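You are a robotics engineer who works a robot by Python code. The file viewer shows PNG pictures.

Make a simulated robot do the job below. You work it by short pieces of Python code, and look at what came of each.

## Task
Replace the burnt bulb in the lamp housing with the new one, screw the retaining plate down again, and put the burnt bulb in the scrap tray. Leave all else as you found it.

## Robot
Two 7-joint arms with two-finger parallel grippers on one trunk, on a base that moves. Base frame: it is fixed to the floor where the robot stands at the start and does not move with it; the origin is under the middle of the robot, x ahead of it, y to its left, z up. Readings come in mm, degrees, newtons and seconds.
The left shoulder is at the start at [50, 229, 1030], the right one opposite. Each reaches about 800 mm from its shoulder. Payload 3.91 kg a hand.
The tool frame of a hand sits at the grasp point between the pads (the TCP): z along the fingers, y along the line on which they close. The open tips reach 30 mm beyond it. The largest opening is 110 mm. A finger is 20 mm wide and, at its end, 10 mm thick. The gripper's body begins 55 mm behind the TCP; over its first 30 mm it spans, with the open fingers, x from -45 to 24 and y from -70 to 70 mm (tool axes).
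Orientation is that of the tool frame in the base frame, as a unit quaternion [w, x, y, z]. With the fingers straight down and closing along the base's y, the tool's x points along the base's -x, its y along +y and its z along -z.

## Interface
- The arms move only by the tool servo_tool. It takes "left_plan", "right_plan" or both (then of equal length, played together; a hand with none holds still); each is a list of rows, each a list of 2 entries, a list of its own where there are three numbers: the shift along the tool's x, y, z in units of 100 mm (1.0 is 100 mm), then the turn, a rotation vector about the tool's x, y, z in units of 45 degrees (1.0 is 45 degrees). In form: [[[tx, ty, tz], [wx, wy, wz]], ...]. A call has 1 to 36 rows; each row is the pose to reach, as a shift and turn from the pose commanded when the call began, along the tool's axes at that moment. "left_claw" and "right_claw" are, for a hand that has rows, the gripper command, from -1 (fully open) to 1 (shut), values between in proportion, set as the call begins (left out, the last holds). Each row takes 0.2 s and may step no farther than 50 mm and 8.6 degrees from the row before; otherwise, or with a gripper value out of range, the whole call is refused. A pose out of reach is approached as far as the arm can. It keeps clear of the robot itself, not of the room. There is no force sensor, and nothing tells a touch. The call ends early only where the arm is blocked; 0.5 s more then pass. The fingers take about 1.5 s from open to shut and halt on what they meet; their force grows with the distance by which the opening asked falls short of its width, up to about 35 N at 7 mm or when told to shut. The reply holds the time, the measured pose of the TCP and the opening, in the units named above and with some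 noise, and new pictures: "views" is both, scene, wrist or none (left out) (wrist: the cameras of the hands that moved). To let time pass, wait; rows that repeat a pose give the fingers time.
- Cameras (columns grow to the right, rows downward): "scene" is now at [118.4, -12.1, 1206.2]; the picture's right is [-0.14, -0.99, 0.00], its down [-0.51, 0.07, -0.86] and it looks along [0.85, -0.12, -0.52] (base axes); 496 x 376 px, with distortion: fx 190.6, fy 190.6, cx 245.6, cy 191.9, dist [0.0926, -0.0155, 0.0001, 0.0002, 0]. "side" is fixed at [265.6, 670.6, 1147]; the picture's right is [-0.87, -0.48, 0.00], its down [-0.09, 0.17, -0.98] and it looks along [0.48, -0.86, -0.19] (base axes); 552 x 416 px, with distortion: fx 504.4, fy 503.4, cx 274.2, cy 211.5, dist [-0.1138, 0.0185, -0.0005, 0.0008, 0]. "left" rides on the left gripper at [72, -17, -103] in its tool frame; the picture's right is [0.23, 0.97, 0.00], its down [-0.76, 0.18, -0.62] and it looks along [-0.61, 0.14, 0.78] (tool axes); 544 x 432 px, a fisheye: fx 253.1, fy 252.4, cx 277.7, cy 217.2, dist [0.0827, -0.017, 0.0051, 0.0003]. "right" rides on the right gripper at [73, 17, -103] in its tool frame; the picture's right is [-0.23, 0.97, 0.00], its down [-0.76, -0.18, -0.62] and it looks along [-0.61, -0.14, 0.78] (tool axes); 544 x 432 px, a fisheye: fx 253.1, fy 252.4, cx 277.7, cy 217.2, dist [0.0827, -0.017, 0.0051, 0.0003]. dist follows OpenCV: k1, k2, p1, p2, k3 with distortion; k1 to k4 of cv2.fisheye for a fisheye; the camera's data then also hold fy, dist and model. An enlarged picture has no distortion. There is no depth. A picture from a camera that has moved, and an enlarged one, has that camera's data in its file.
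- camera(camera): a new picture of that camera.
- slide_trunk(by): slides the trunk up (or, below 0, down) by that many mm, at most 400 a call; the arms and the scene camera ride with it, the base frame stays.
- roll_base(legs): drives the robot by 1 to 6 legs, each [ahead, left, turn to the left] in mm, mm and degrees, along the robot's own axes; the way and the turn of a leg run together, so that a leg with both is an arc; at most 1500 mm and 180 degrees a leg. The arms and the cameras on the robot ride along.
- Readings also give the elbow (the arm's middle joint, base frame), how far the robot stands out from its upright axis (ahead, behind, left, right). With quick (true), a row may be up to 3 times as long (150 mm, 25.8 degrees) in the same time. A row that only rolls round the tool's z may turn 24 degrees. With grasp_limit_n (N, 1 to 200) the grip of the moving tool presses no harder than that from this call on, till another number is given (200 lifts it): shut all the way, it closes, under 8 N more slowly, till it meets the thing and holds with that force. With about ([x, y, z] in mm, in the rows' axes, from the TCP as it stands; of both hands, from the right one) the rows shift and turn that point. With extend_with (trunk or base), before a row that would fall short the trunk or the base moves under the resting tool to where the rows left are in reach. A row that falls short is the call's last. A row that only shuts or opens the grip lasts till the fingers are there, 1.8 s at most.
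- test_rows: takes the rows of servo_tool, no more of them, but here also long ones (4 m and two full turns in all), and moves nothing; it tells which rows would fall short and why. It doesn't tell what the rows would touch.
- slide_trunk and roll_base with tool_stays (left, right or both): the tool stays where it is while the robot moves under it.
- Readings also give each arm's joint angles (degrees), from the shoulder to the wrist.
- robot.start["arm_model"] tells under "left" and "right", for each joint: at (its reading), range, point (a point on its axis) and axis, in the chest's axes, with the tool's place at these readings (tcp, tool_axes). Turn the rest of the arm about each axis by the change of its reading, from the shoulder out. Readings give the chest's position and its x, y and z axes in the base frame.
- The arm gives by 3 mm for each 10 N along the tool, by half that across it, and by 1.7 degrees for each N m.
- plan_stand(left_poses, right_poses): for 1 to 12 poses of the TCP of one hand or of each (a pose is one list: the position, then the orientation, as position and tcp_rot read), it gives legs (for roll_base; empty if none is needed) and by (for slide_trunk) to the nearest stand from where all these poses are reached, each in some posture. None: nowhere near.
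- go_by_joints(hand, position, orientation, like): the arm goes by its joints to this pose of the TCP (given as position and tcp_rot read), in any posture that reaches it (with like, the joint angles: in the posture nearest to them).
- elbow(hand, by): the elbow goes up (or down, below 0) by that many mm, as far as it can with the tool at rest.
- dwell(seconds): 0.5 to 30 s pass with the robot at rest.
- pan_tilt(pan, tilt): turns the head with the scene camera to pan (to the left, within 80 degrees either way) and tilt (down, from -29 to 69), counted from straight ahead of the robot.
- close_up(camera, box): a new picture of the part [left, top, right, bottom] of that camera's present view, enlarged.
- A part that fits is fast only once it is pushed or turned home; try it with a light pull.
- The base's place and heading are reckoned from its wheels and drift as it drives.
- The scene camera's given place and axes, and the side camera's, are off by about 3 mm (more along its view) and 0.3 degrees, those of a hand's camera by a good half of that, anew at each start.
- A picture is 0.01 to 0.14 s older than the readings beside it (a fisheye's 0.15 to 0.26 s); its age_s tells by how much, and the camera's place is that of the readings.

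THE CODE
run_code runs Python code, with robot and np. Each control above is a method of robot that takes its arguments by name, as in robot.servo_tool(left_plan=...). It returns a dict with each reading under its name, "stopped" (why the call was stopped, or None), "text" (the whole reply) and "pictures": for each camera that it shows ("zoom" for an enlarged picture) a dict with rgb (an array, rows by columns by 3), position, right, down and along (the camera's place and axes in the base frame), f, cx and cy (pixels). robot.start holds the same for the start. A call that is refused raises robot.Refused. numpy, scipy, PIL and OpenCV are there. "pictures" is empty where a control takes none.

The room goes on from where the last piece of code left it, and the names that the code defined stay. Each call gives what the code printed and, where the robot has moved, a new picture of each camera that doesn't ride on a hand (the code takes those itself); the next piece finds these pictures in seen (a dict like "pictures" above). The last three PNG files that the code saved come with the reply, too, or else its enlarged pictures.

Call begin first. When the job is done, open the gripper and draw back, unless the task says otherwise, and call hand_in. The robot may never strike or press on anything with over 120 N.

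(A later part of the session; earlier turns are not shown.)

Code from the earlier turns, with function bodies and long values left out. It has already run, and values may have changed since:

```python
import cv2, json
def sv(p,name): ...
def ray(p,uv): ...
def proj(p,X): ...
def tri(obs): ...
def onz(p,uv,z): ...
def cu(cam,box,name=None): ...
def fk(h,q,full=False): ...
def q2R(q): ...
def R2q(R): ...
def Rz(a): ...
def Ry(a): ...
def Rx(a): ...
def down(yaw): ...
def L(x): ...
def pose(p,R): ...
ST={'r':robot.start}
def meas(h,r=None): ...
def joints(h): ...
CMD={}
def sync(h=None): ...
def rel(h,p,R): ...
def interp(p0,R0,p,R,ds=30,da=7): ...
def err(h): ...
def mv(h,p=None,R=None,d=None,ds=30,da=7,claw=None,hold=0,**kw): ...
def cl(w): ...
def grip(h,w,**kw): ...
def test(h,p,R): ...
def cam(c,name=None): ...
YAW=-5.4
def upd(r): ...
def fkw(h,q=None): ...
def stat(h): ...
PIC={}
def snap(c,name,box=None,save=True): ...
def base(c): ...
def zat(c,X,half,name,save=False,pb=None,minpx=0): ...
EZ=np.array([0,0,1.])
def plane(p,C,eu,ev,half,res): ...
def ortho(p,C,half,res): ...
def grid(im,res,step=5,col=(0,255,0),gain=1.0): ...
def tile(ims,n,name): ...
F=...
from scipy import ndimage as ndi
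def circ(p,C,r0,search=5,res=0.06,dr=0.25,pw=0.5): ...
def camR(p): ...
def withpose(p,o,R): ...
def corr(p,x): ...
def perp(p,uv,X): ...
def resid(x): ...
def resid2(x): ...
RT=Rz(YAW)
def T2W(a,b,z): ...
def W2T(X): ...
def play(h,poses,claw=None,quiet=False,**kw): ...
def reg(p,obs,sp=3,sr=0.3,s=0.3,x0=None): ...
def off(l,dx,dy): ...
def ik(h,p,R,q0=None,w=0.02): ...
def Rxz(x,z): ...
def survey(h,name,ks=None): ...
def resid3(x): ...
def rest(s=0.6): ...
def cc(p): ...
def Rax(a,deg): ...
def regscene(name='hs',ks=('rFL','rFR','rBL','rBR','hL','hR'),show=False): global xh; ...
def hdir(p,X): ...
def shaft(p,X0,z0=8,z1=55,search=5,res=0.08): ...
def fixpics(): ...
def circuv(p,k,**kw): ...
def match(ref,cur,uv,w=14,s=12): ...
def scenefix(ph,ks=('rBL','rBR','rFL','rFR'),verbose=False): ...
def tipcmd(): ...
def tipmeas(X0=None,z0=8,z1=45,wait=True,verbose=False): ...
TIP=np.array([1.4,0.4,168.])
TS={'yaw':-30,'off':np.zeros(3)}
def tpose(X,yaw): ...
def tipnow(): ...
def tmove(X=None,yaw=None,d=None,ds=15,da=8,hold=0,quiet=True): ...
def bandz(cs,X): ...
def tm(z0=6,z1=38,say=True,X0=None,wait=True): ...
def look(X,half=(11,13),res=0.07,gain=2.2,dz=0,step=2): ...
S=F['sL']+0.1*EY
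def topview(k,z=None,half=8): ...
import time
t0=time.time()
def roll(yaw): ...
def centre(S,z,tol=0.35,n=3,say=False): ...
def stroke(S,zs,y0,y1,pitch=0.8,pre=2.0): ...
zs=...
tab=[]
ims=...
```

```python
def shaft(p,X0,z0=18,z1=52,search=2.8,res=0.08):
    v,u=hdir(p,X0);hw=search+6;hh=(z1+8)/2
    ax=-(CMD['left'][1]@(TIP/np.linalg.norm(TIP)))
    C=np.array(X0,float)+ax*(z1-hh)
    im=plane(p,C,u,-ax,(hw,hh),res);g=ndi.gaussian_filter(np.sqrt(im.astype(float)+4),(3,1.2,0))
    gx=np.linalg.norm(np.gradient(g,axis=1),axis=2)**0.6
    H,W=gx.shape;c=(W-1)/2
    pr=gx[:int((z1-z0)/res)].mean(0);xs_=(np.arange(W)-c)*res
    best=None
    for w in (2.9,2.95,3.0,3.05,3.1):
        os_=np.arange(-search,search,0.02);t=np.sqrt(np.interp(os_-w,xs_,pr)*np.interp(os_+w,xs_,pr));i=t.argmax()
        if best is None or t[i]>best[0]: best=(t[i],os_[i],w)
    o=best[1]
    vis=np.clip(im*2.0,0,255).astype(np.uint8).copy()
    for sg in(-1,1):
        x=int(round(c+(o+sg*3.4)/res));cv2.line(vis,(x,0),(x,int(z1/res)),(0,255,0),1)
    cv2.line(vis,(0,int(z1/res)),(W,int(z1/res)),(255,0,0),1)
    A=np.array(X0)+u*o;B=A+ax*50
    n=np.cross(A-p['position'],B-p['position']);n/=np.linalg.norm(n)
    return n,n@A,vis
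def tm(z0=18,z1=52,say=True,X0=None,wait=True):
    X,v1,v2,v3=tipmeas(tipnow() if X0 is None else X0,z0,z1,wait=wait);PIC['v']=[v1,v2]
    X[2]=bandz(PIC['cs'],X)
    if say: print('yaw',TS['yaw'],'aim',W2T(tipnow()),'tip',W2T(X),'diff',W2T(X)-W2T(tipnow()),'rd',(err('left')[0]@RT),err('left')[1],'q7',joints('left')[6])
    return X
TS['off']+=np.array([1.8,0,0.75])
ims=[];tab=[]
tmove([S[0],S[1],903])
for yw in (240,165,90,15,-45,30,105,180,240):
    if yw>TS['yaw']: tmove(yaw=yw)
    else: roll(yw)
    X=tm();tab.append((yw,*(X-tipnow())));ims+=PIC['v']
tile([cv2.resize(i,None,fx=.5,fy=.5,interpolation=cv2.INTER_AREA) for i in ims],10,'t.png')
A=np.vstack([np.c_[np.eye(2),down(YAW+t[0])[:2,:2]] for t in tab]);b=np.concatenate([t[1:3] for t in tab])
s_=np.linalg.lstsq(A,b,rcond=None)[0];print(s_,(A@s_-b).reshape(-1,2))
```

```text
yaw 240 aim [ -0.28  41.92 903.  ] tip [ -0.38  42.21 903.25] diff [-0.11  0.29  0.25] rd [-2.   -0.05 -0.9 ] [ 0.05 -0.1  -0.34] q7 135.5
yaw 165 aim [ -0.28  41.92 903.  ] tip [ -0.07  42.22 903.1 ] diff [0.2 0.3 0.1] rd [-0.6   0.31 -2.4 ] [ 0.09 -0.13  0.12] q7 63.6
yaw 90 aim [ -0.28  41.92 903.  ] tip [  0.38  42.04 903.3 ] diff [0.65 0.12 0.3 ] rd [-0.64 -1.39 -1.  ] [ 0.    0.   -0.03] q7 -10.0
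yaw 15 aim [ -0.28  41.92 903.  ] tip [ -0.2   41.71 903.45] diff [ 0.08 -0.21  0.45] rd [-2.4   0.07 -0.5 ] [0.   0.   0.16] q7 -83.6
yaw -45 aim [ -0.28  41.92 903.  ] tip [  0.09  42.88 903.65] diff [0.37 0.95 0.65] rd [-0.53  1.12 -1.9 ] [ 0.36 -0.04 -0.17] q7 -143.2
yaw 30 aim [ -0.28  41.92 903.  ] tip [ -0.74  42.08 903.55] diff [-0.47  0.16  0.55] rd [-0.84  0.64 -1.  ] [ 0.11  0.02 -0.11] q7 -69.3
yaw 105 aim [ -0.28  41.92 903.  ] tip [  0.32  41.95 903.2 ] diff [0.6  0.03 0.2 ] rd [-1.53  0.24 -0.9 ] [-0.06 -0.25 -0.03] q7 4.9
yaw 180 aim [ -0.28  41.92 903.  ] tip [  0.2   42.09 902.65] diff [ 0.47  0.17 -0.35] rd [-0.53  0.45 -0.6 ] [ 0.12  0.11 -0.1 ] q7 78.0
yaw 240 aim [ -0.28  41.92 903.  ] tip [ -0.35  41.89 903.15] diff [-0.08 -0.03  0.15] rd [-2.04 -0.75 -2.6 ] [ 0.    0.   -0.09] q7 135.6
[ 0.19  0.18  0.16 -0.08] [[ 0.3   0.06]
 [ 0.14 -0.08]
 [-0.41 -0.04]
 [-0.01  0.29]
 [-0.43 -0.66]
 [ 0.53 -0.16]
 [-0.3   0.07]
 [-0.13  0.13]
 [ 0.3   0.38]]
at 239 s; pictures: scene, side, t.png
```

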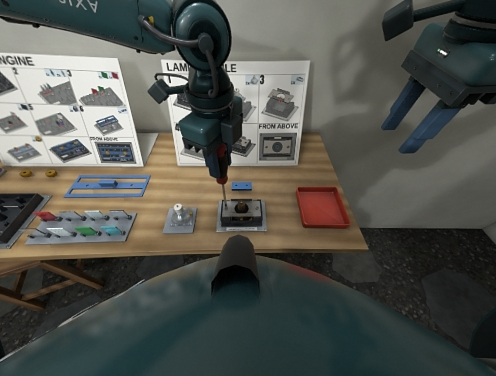

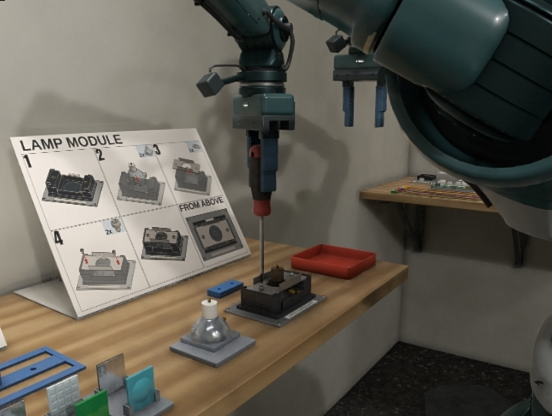

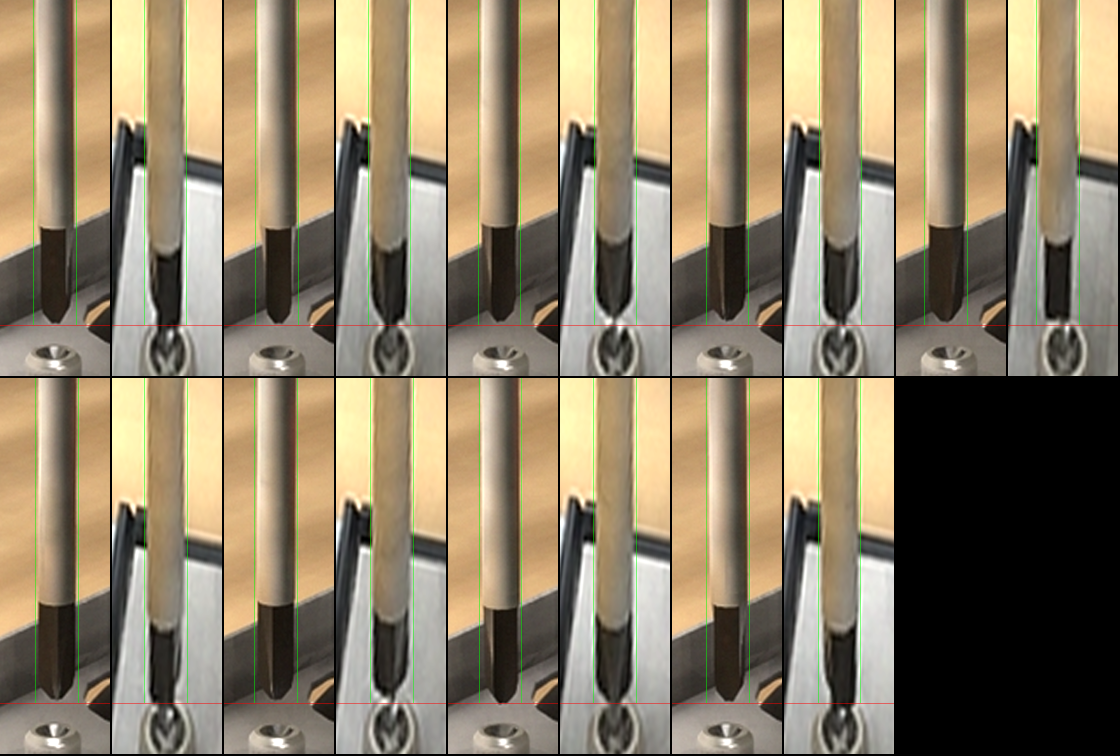

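```python
TS['off']+=np.array([0.19,0.18,0.2]);TIP[:2]+=[0.12,-0.06]
def headz(S,zc):
    cs=PIC['cs'];v,u=hdir(cs,S);res=0.05;C=np.array([S[0],S[1],zc])
    im=ndi.gaussian_filter(plane(cs,C,u,-EZ,(2.2,7),res).astype(float).mean(2),4)
    m=im>im.max()*0.88;r=np.nonzero(m)[0].mean()
    return zc+7-r*res+2.0
def stroke(S,zs,y0,y1,pitch=0.8,pre=2.0):
    roll(y0);tmove([S[0],S[1],zs+6]);X=tm(say=False);d=X-tipnow()
    if np.linalg.norm(d[:2])>1.6: print('tip off',d@RT);centre(S,zs+6,say=True)
    tmove([S[0],S[1],zs-pre],ds=2.5,hold=1)
    tmove([S[0],S[1],zs-pre+(y1-y0)/360*pitch],yaw=y1,da=8)
    X=tm();return X
def unscrew(S,zs,n,pre=2.0):
    ims=[]
    for i in range(n):
        X=stroke(S,zs,-45,240,pre=pre);rise=X[2]-zs;zs=X[2];h0=headz(S,zs+3)
        tmove([S[0],S[1],zs+2.5],ds=1.5);X=tm(say=False);h1=headz(S,zs+3);ims+=look(S,dz=4)[:1]
        print('  zs',round(zs,2),'rise',round(rise,2),'head',round(h0,2),'after lift',round(h1,2))
        if h1-h0>0.8 or rise<0.25: break
        tmove([S[0],S[1],zs+6],ds=3)
    tile(ims,5,'t.png');return zs
zs=unscrew(S,895.2,5)
```

```text
yaw 240 aim [ -0.28  41.92 893.83] tip [  0.14  41.89 895.68] diff [ 0.42 -0.03  1.85] rd [-1.41  0.12  0.37] [ 0.   -0.26  0.02] q7 137.8
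  zs 895.68 rise 0.48 head 899.19 after lift 899.17
yaw 240 aim [ -0.28  41.92 894.32] tip [  0.32  42.12 896.27] diff [0.6  0.2  1.95] rd [-1.51  0.11  0.38] [ 0.06 -0.36  0.17] q7 138.4
  zs 896.27 rise 0.58 head 900.03 after lift 900.02
yaw 240 aim [ -0.28  41.92 894.9 ] tip [ -0.18  42.06 896.75] diff [0.1  0.14 1.85] rd [-1.9  -0.03  0.4 ] [-0.1  -0.31  0.32] q7 139.3
  zs 896.75 rise 0.48 head 900.19 after lift 902.43
at 287 s; pictures: scene, side, t.png
```

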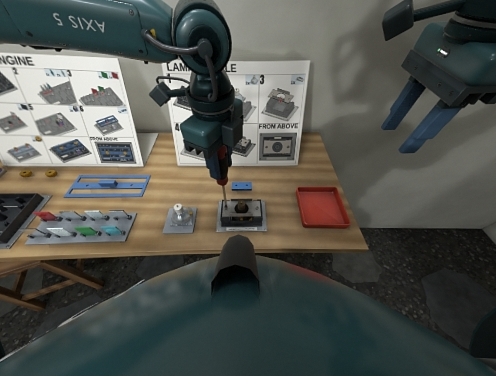

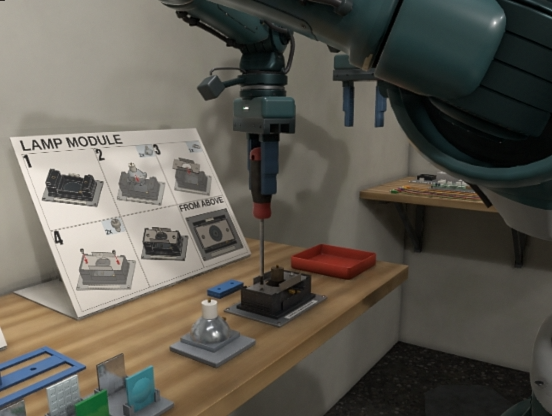

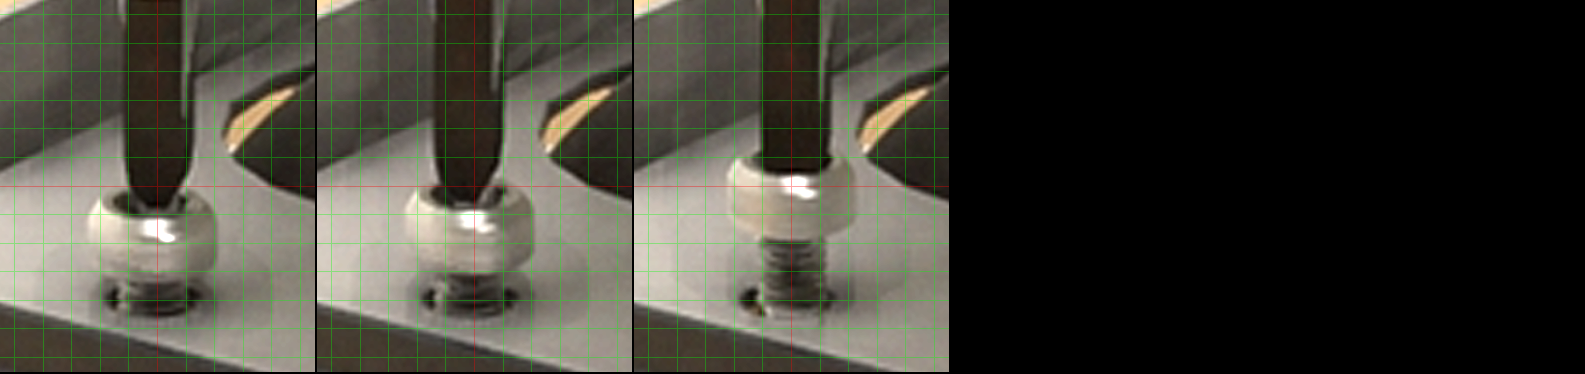

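```python
tmove([S[0],S[1],903],ds=1.5);tmove([S[0],S[1],915],ds=3);X=tm()
ims=look(X,half=(11,16),dz=-2)
p=zat('left',F['sL'],20,'tv',minpx=80);ims.append(grid(ortho(cc(p),F['sL']-4*EZ,8,0.045),0.045,2,gain=1.8))
tile(ims,5,'t.png')
```

```text
yaw 240 aim [ -0.28  41.92 915.  ] tip [ -0.25  42.64 915.05] diff [0.03 0.71 0.05] rd [-1.01  1.26 -0.8 ] [ 0.05 -0.1   0.07] q7 138.3
at 289 s; pictures: scene, side, t.png
```

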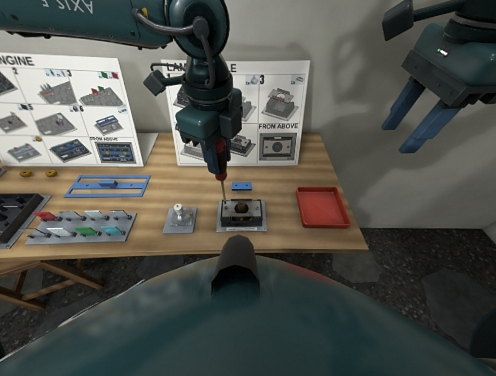

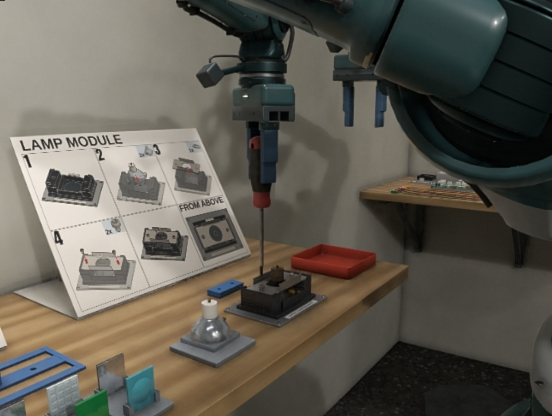

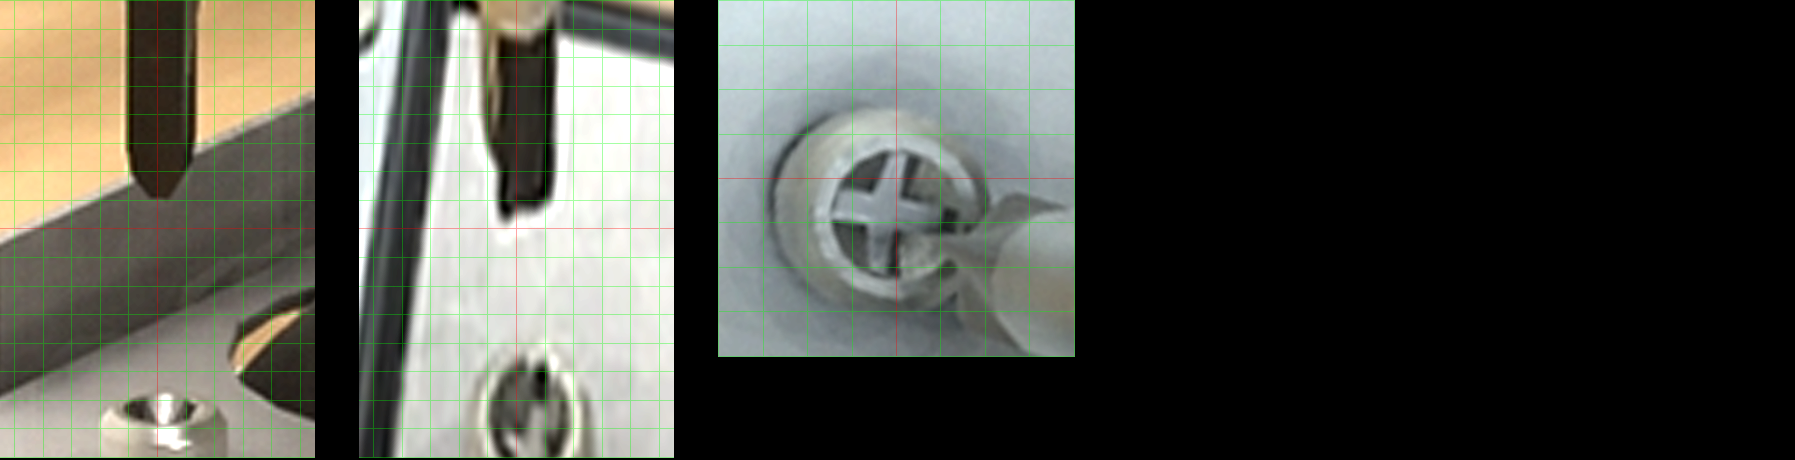

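```python
ims=look(S,dz=6)[:1];print(headz(S,900))
tmove([S[0],S[1],903],ds=4);centre(S,902,say=True)
tmove([S[0],S[1],895.5],ds=2,yaw=225,hold=1);X=tm();print(headz(S,900));ims+=look(S,dz=6)[:1]
tmove([S[0],S[1],895.5],yaw=255,da=5,hold=1);X=tm();print(headz(S,900));ims+=look(S,dz=6)[:1]
for z in (897.5,898.5,899.5,900.5,901.5,902.5,903.5):
    tmove([S[0],S[1],z],ds=0.5);X=tm();h=headz(S,z+2);print(h,h-X[2]);ims+=look(S,dz=6)[:1]
    if h-X[2]<2.3: break
tile(ims,5,'t.png')
```

```text
900.4701456310679
yaw 240 aim [ -0.28  41.92 902.  ] tip [ -1.07  42.72 901.45] diff [-0.8   0.8  -0.55] rd [-1.71  1.2  -2.4 ] [ 0.05 -0.1   0.07] q7 139.0
yaw 240 aim [ -0.28  41.92 902.  ] tip [ -0.17  41.68 902.2 ] diff [ 0.1  -0.25  0.2 ] rd [-1.39  1.9  -2.05] [ 0.05 -0.1   0.07] q7 138.9
yaw 225 aim [ -0.28  41.92 895.5 ] tip [  0.22  41.68 897.7 ] diff [ 0.5  -0.24  2.2 ] rd [-1.08 -0.27  0.45] [ 0.    0.   -0.08] q7 124.3
900.5185279187817
yaw 255 aim [ -0.28  41.92 895.5 ] tip [ -0.07  41.53 896.75] diff [ 0.21 -0.39  1.25] rd [-2.65  1.09 -0.65] [ 0.2  -0.28 -0.54] q7 153.1
900.5541262135922
yaw 255 aim [ -0.28  41.92 897.5 ] tip [  0.14  41.52 896.75] diff [ 0.41 -0.4  -0.75] rd [-1.42 -1.31 -2.65] [ 0.13 -0.19  0.04] q7 153.4
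900.561974789916 3.8119747899160075
yaw 255 aim [ -0.28  41.92 898.5 ] tip [  0.42  41.61 898.25] diff [ 0.7  -0.31 -0.25] rd [-1.   -0.46 -1.25] [ 0.2  -0.28 -0.06] q7 153.4
900.5680894308944 2.3180894308943607
yaw 255 aim [ -0.28  41.92 899.5 ] tip [  0.44  41.61 899.65] diff [ 0.72 -0.31  0.15] rd [-2.08 -0.77 -1.85] [ 0.2  -0.28 -0.06] q7 153.4
900.5592827004219 0.9092827004219544
at 299 s; pictures: scene, side, t.png
```

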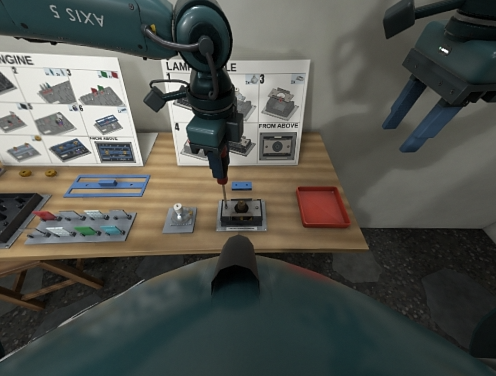

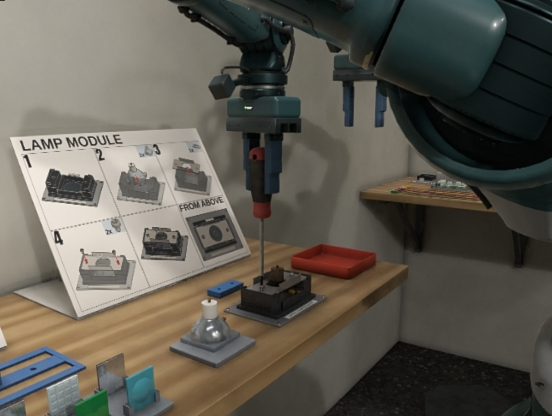

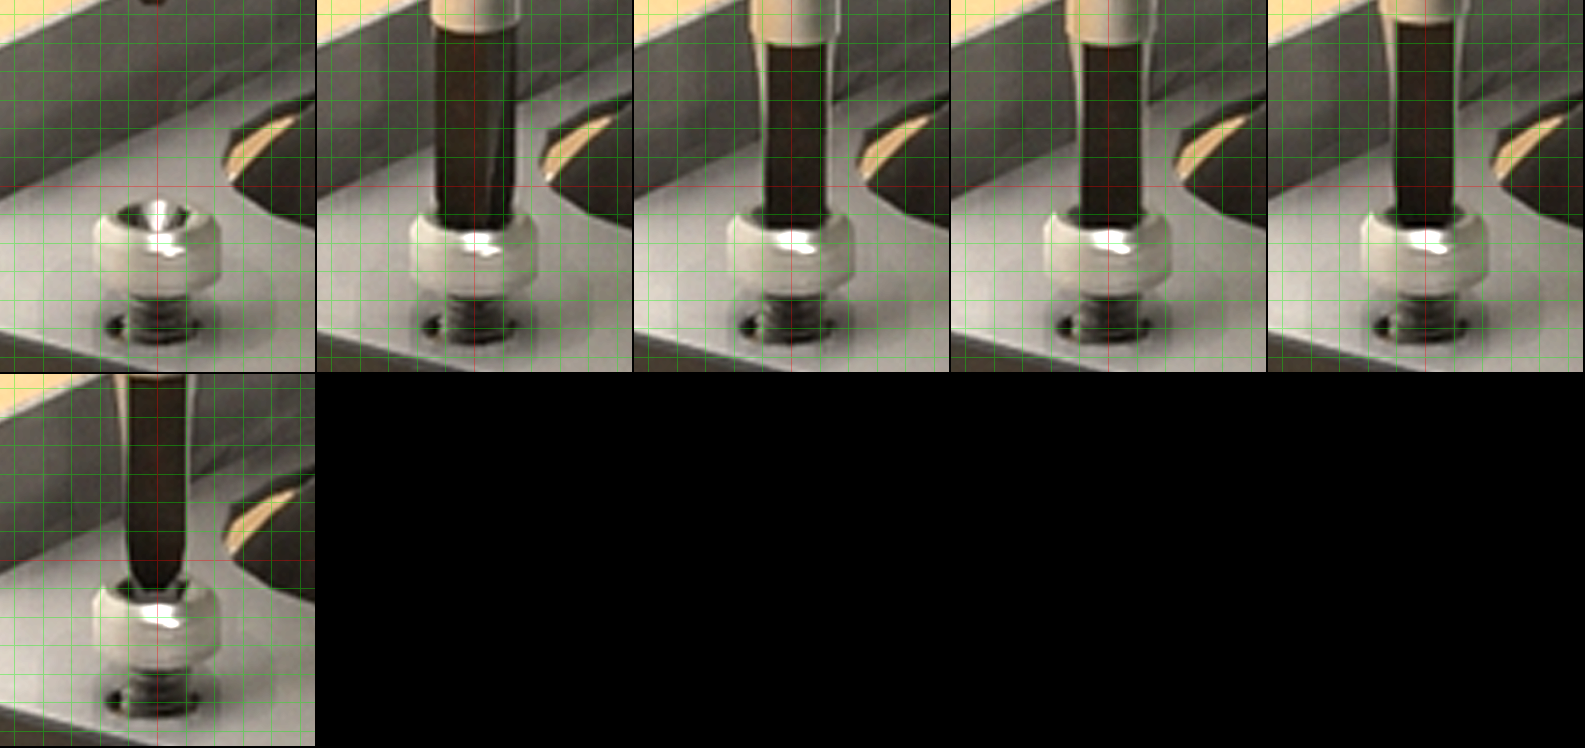

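```python
ims=[]
tmove([S[0],S[1],903],ds=4);roll(30);centre(S,902,say=True)
tmove([S[0],S[1],895.8],ds=2,hold=1)
tmove([S[0],S[1],895.8],yaw=180,da=8,hold=1);X=tm();print(headz(S,900));ims+=look(S,dz=6)[:1]
for z in (897.5,898.5,899.5,900.5,901.5,902.5,903.5,904.5,905.5):
    tmove([S[0],S[1],z],ds=0.5);X=tm();h=headz(S,z+2);print(h,h-X[2]);ims+=look(S,dz=6)[:1]
    if h-X[2]<2.3: break
tile(ims,5,'t.png')
```

```text
yaw 30 aim [ -0.28  41.92 902.  ] tip [  0.27  40.7  902.5 ] diff [ 0.55 -1.22  0.5 ] rd [-1.66  0.45 -0.85] [-0.02  0.11  0.11] q7 -68.3
yaw 30 aim [ -0.28  41.92 902.  ] tip [  0.19  41.76 901.1 ] diff [ 0.47 -0.16 -0.9 ] rd [-0.48 -0.01 -2.25] [-0.02  0.11  0.11] q7 -68.4
yaw 30 aim [ -0.28  41.92 902.  ] tip [ -0.66  42.79 902.95] diff [-0.39  0.87  0.95] rd [-0.59  0.57 -0.95] [-0.02  0.11  0.11] q7 -68.3
yaw 180 aim [ -0.28  41.92 895.8 ] tip [  0.22  41.48 897.6 ] diff [ 0.49 -0.44  1.8 ] rd [-1.29 -0.46  0.7 ] [-0.01 -0.23 -0.1 ] q7 80.8
900.3874531835206
yaw 180 aim [ -0.28  41.92 897.5 ] tip [  0.38  41.63 897.6 ] diff [ 0.65 -0.29  0.1 ] rd [-1.85  0.19 -0.1 ] [-0.12 -0.11 -0.1 ] q7 80.5
900.3843023255814 2.7843023255816206
yaw 180 aim [ -0.28  41.92 898.5 ] tip [  0.25  41.81 897.65] diff [ 0.52 -0.11 -0.85] rd [-1.84 -0.01 -1.1 ] [ 0.   0.  -0.1] q7 80.5
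900.3775119617225 2.7275119617225982
yaw 180 aim [ -0.28  41.92 899.5 ] tip [  0.17  41.98 898.95] diff [ 0.45  0.06 -0.55] rd [-0.37  0.43 -0.8 ] [-0.01 -0.11 -0.1 ] q7 80.5
900.1167692307693 1.1667692307694324
at 316 s; pictures: scene, side, t.png
```

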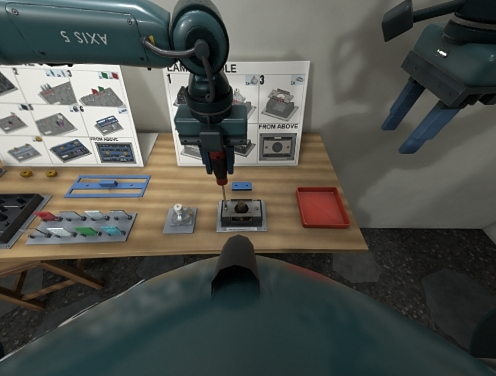

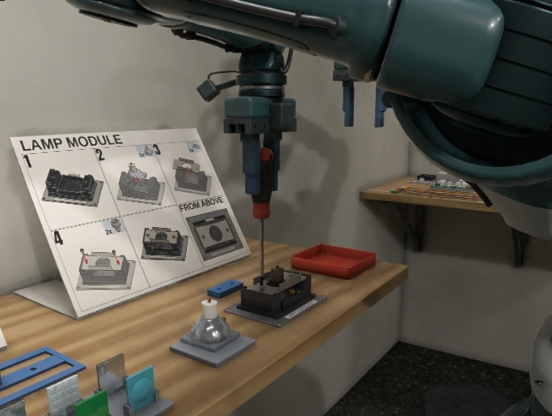

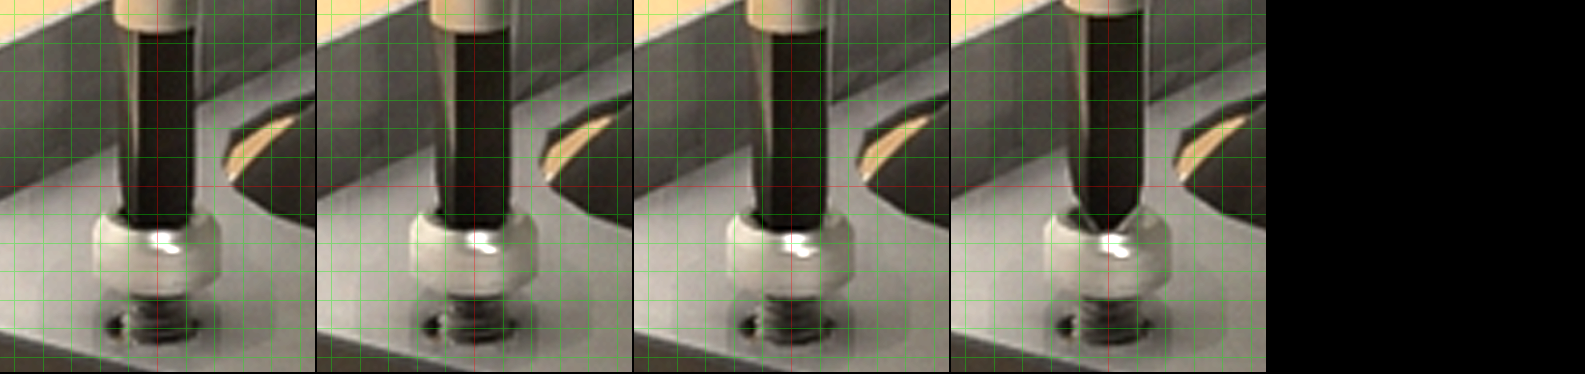

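```python
tmove([S[0],S[1],932],ds=8)
S=F['sR'].copy()
tmove([S[0],S[1],932]);roll(-30)
tmove([S[0],S[1],906],ds=8);X=tm();TS['off']+=0.7*(X-tipnow())
tmove([S[0],S[1],899],ds=4);X=tm();ims=look(S)+[cv2.resize(v,None,fx=.5,fy=.5) for v in PIC['v']]
print(headz(S,896),TS)
tile(ims,5,'t.png')
```

```text
yaw -30 aim [  0.17 -41.89 906.  ] tip [ -0.37 -42.39 906.  ] diff [-0.54 -0.5   0.  ] rd [ 0.47  0.24 -1.  ] [0.03 0.11 0.12] q7 -124.2
yaw -30 aim [  0.17 -41.89 899.  ] tip [ -0.27 -41.35 899.4 ] diff [-0.44  0.54  0.4 ] rd [-0.13  1.17 -1.4 ] [0.03 0.11 0.12] q7 -124.1
896.5266071428572 {'yaw': -30, 'off': array([-0.64,  0.54,  0.3 ])}
at 324 s; pictures: scene, side, t.png
```

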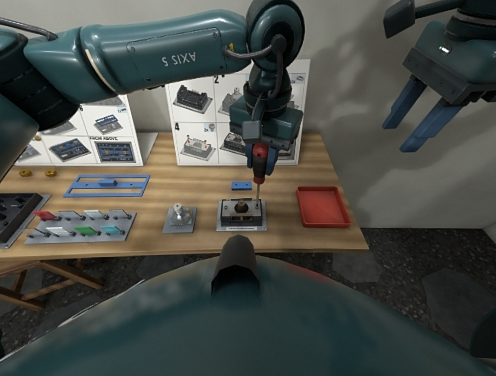

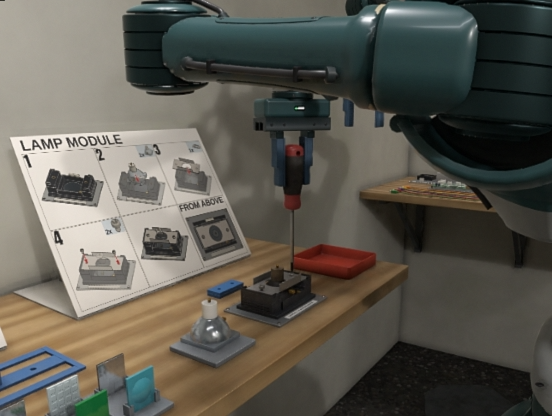

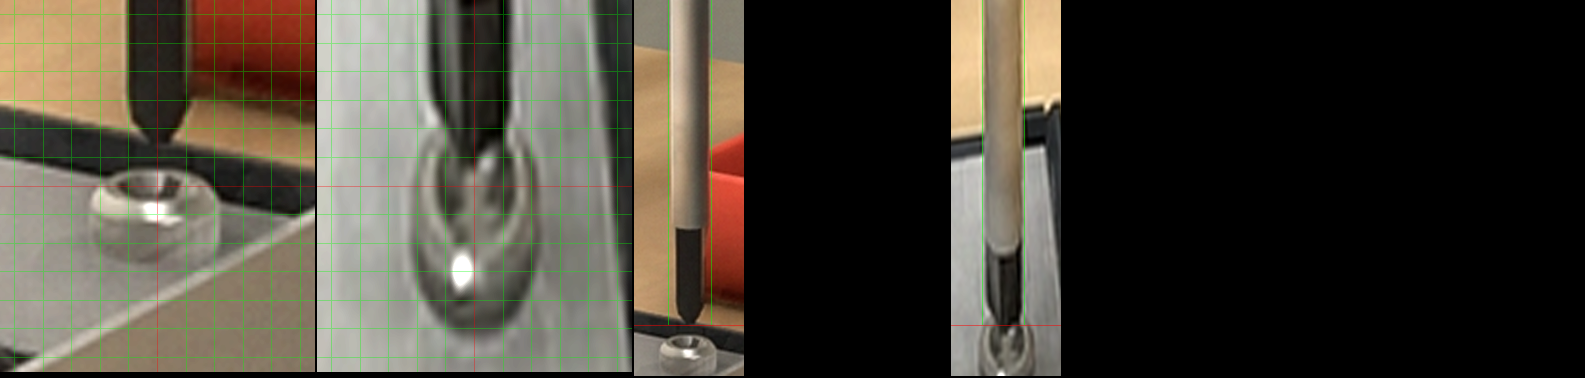

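```python
TS['off']+=np.array([-0.1,0.25,0])
tmove([S[0],S[1],890.7],ds=2.5,hold=1);tm()
tmove([S[0],S[1],891.0],yaw=240,da=6);X=tm();zs=X[2];print(headz(S,897))
tmove([S[0],S[1],zs+6],ds=3)
zs=unscrew(S,zs,3)
```

```text
yaw -30 aim [  0.17 -41.89 890.7 ] tip [  0.41 -41.78 893.85] diff [0.24 0.11 3.15] rd [-1.77  0.47  1.3 ] [-0.03 -0.11  0.12] q7 -124.0
yaw 240 aim [  0.17 -41.89 891.  ] tip [  0.68 -41.88 893.3 ] diff [0.51 0.01 2.3 ] rd [-0.9   0.83  2.  ] [ 0.21 -0.15 -0.19] q7 144.7
896.7959251101322
yaw 240 aim [  0.17 -41.89 891.93] tip [  0.64 -41.73 893.83] diff [0.47 0.16 1.9 ] rd [-1.21 -0.1   0.77] [-0.15 -0.21 -0.09] q7 144.9
  zs 893.83 rise 0.53 head 897.69 after lift 897.68
yaw 240 aim [  0.17 -41.89 892.47] tip [  0.69 -41.7  894.47] diff [0.52 0.2  2.  ] rd [-1.25  1.4   1.13] [-0.31 -0.16  0.02] q7 145.5
  zs 894.47 rise 0.63 head 897.7 after lift 897.82
yaw 240 aim [  0.17 -41.89 893.1 ] tip [  0.62 -41.71 895.05] diff [0.45 0.18 1.95] rd [-3.16  1.32  1.5 ] [-0.2  -0.11 -0.19] q7 145.8
  zs 895.05 rise 0.58 head 898.62 after lift 898.79
at 384 s; pictures: scene, side, t.png
```

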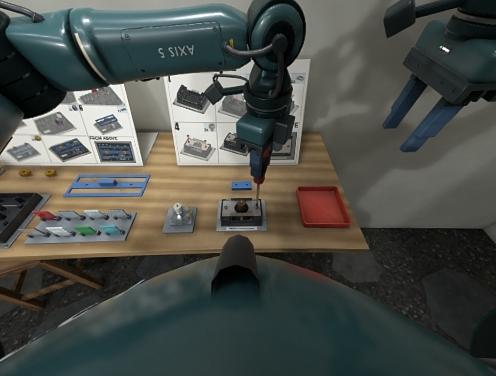

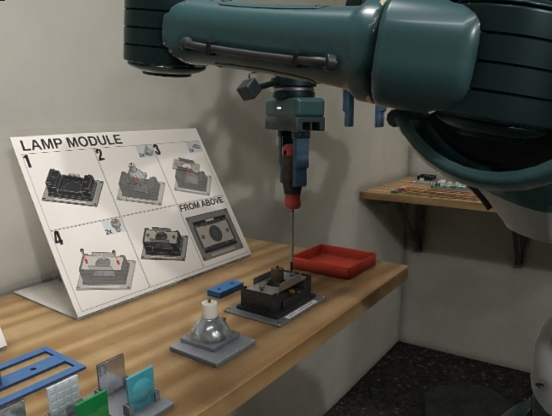

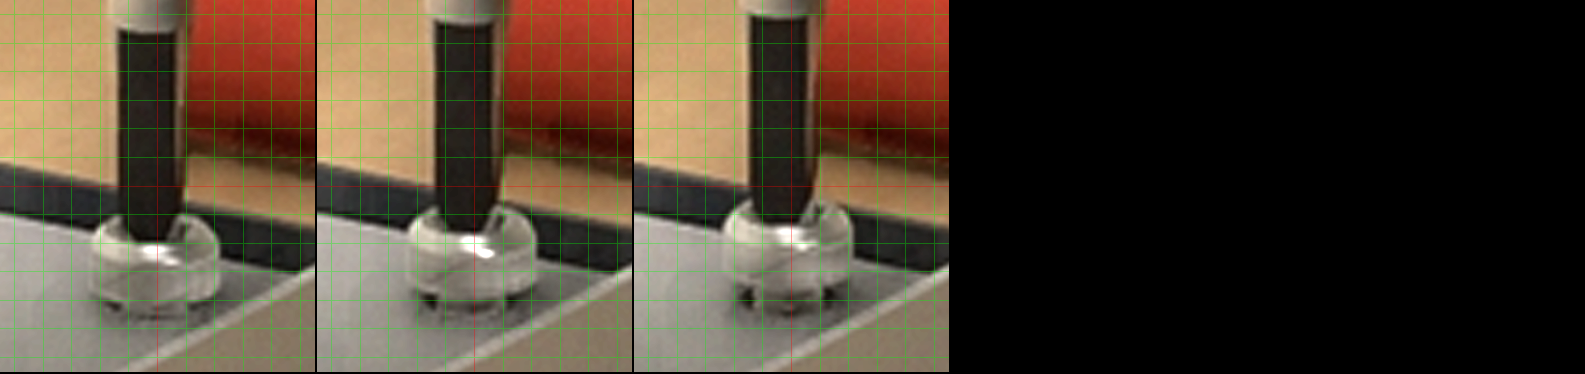

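```python
TS['off']+=np.array([0.3,0.2,0])
zs=unscrew(S,zs,4)
```

```text
yaw 240 aim [  0.17 -41.89 893.68] tip [  0.59 -41.8  895.68] diff [0.42 0.09 2.  ] rd [-0.41 -0.12  0.82] [-0.1  -0.31 -0.09] q7 144.7
  zs 895.68 rise 0.63 head 899.49 after lift 899.52
yaw 240 aim [  0.17 -41.89 894.32] tip [  0.6  -41.7  896.27] diff [0.43 0.19 1.95] rd [-2.1   0.82 -0.02] [-0.15 -0.21 -0.19] q7 145.1
  zs 896.27 rise 0.58 head 899.81 after lift 899.84
yaw 240 aim [  0.17 -41.89 894.9 ] tip [  0.47 -41.61 896.7 ] diff [0.29 0.29 1.8 ] rd [-1.01  0.92  0.9 ] [-0.1  -0.05 -0.19] q7 145.3
  zs 896.7 rise 0.43 head 900.34 after lift 902.26
at 431 s; pictures: scene, side, t.png
```

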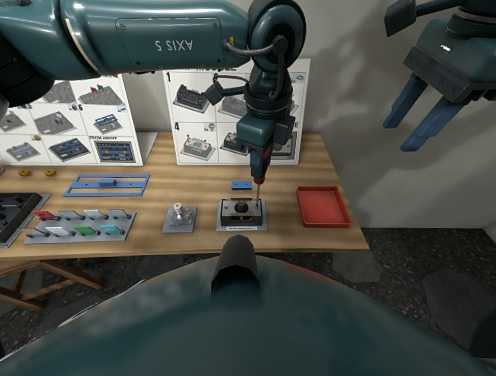

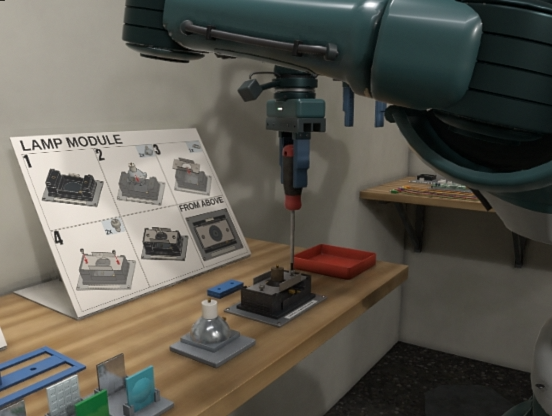

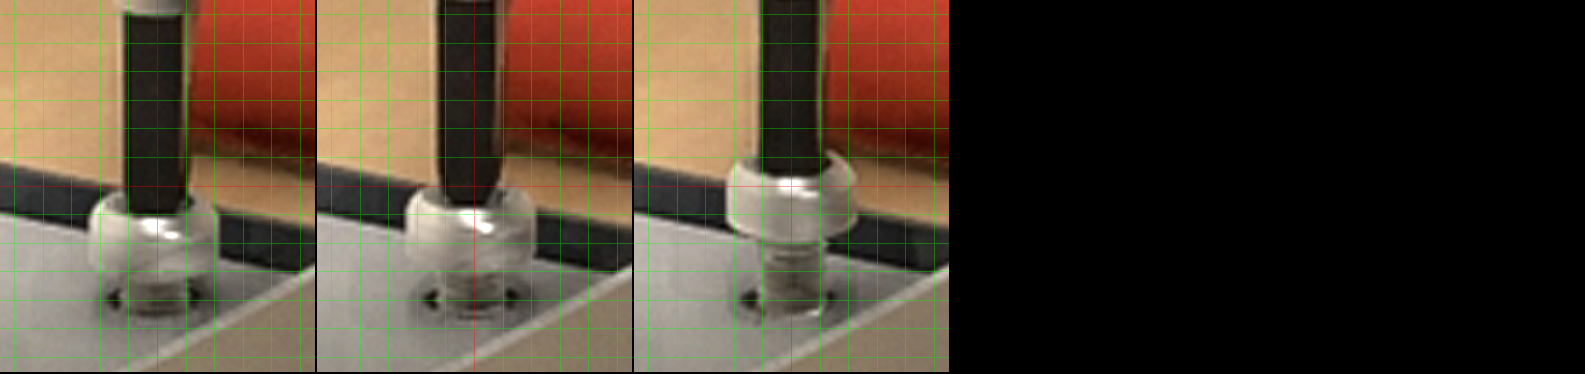

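```python
ims=[]
for z in (900,901,902,903,904.5,906):
    tmove([S[0],S[1],z],ds=0.5);X=tm();h=headz(S,z+2);print(h,h-X[2]);ims+=look(S,dz=6)[:1]
    if h-X[2]<2.3: break
tile(ims,3,'t.png')
```

```text
yaw 240 aim [  0.17 -41.89 900.  ] tip [  0.14 -41.59 899.4 ] diff [-0.03  0.31 -0.6 ] rd [-1.87  0.44 -0.8 ] [-0.2  -0.11 -0.19] q7 145.3
902.1495327102804 2.749532710280505
yaw 240 aim [  0.17 -41.89 901.  ] tip [  0.05 -41.55 900.2 ] diff [-0.12  0.34 -0.8 ] rd [-1.6   0.77 -1.9 ] [-0.1  -0.05 -0.19] q7 145.2
900.4110714285714 0.21107142857158578
at 433 s; pictures: scene, side, t.png
```

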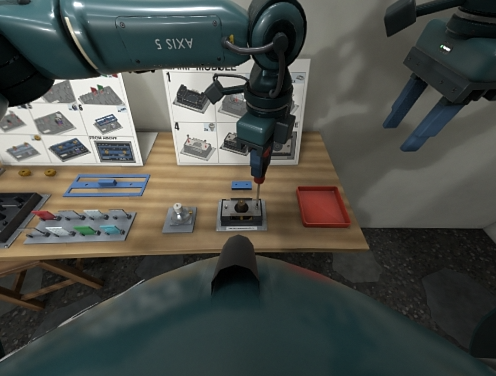

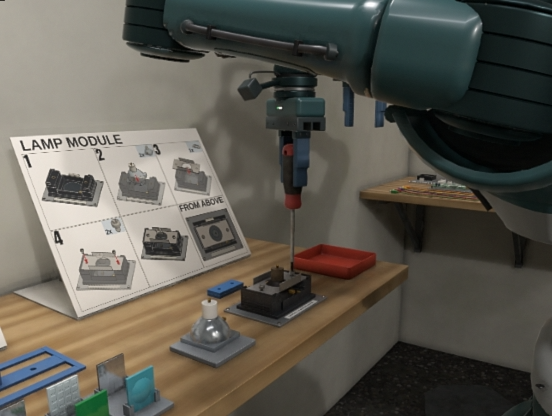

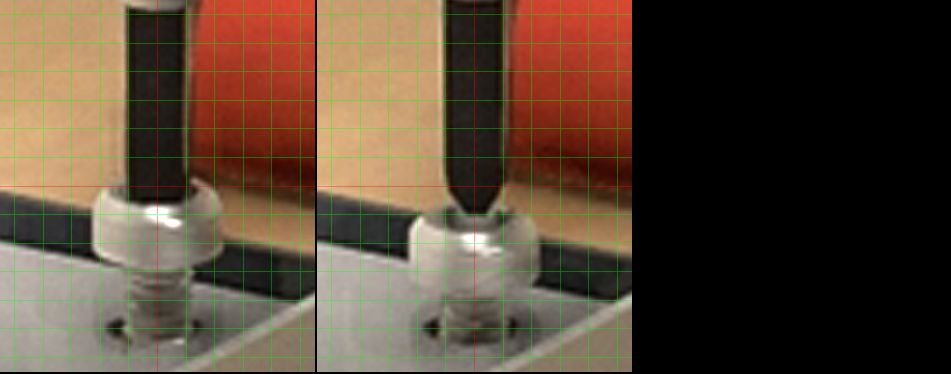

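```python
tmove([S[0],S[1],940],ds=8);roll(90)
tmove(T2W(0,100,990),ds=25)
tmove(T2W(20,390,1030),ds=30,quiet=False)
PSI=-55.7
mv('right',T2W(0,-60,1050),down(YAW+PSI))
mv('right',T2W(0,42,965),claw=cl(17))
mv('right',T2W(0,42,940),ds=10);rest()
zat('right',T2W(0,42,900),45,'a',True);zat('side',T2W(0,42,905),50,'b',True)
print(W2T(ST['r']['left_elbow']))
```

```text
left cmd [ 682.14  404.52 1197.7 ] err [-1.64  0.68 -0.8 ] [0.   0.   0.13] fk-cmd [-1.15  0.52 -1.68] open 32.6 q [120.7  66.7 -92.5  92.2 -76.1 115.1 -61.8] t 441.1
right cmd [ 618.96  -42.09 1050.  ] err [ 0.74 -0.41  1.6 ] [-0.06 -0.1  -0.08] fk-cmd [ 0.05 -0.52  2.48] open 50.4 q [106.6  26.1 -98.2 107.6 -76.   84.9 -44.3] t 443.2
right cmd [628.56  59.46 965.  ] err [ 1.34  0.44 -0.5 ] [ 0.    0.   -0.08] fk-cmd [0.58 0.26 1.78] open 16.9 q [  96.8    6.6 -102.5   94.   -83.9   78.   -38.1] t 444.6
right cmd [628.56  59.46 940.  ] err [0.54 0.14 0.7 ] [-0.1   0.06  0.02] fk-cmd [0.59 0.21 2.49] open 16.9 q [  94.5    6.2 -104.4   93.5  -86.3   75.9  -37.7] t 445.5
[-229.66  497.65 1256.4 ]
at 446 s; pictures: scene, side, a.png, b.png
```

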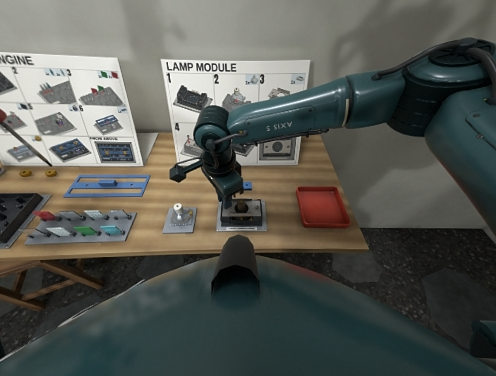

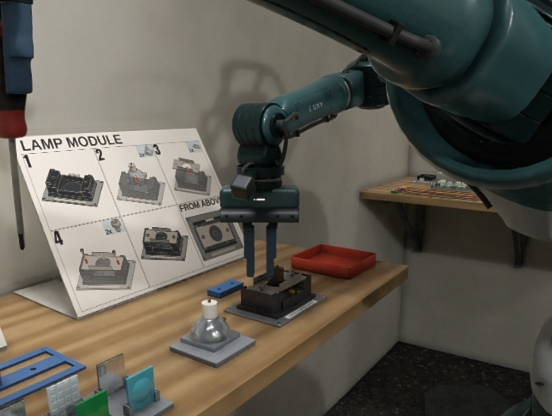

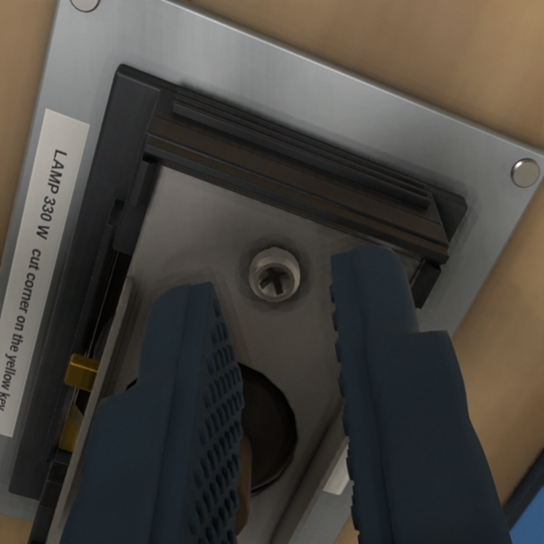

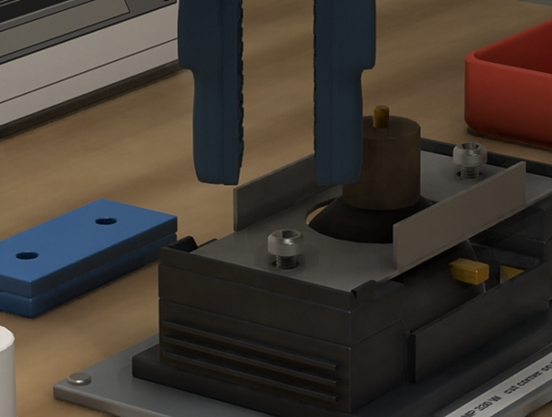

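```python
def sideplane(X,half=(22,16),res=0.08,gain=2.4,new=True,step=2,toward=0):
    if new: PIC['cs']=cc(zat('side',X,30,'tmp',minpx=92))
    c=PIC['cs'];v,u=hdir(c,X);return grid(plane(c,np.array(X)-v*toward,u,-EZ,half,res),res,step,gain=gain)
def handplane(X,half=20,res=0.08,gain=2.0,h='right',new=True,step=2):
    if new: PIC['cr']=cc(zat(h,X,max(np.max(half),15)*1.3,'tmp',minpx=80))
    R=CMD[h][1];return grid(plane(PIC['cr'],X,R[:,1],-R[:,0],half,res),res,step,gain=gain)
i1=sideplane(T2W(0,42,910),toward=10);i2=sideplane(T2W(0,42,900),new=False)
i3=handplane(T2W(0,42,900.4),half=(22,16));i4=handplane(CMD['right'][0]-30*EZ,half=(22,16),new=False)
tile([i1,i2,i3,i4],2,'t.png')
```

```text
at 446 s; pictures: t.png
```

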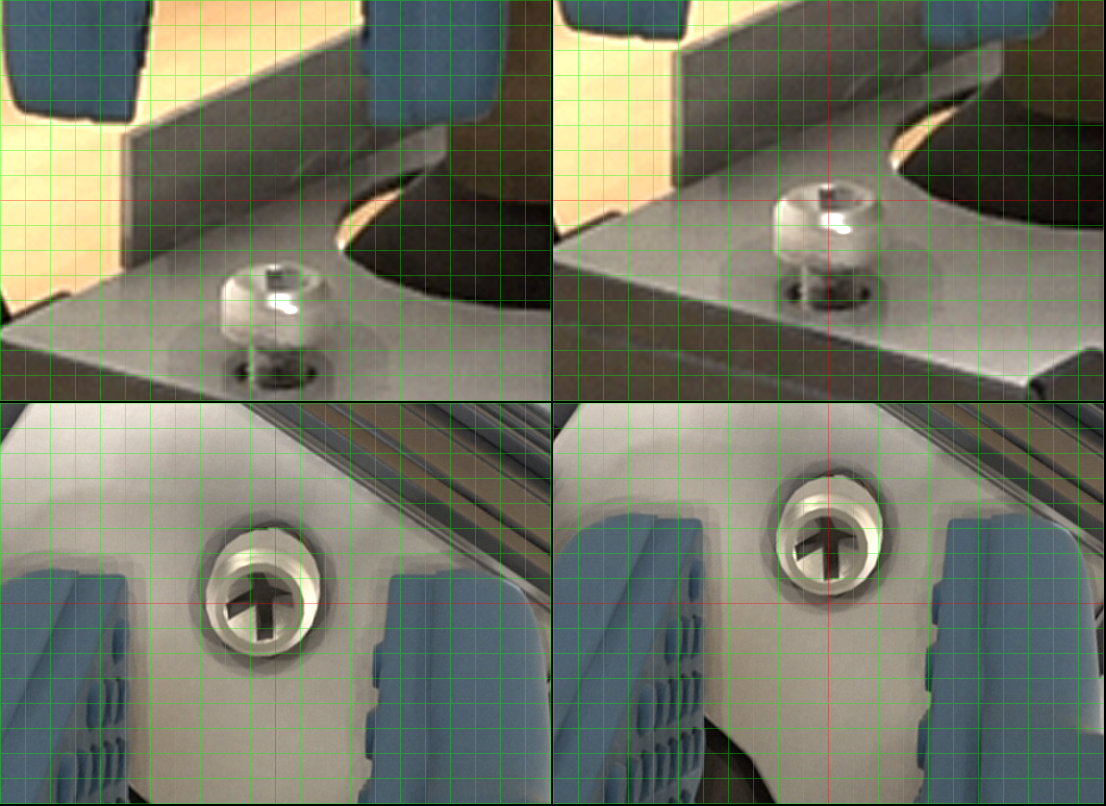

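```python
RP=down(YAW+PSI);TX,TY=RP[:,0].copy(),RP[:,1].copy()
FZ=23.8;ROF=-1.3*TY
def rgo(X,**kw): return mv('right',np.array(X,float)+ROF+FZ*EZ,**kw)
rgo([*F['sL'][:2],895.6],ds=5);rest()
i1=sideplane(T2W(0,42,896),toward=10);i2=sideplane(T2W(0,42,896),new=False)
i3=handplane(T2W(0,42,900.4),half=(22,16));i4=handplane(T2W(0,42,895.6),half=(22,16),new=False)
tile([i1,i2,i3,i4],2,'t.png')
```

```text
right cmd [627.13  58.68 919.4 ] err [2.17 0.22 1.8 ] [-0.1   0.06  0.02] fk-cmd [0.79 0.75 3.49] open 16.9 q [  92.6    5.9 -105.9   93.1  -88.2   74.2  -37.5] t 447.6
at 448 s; pictures: scene, side, t.png
```

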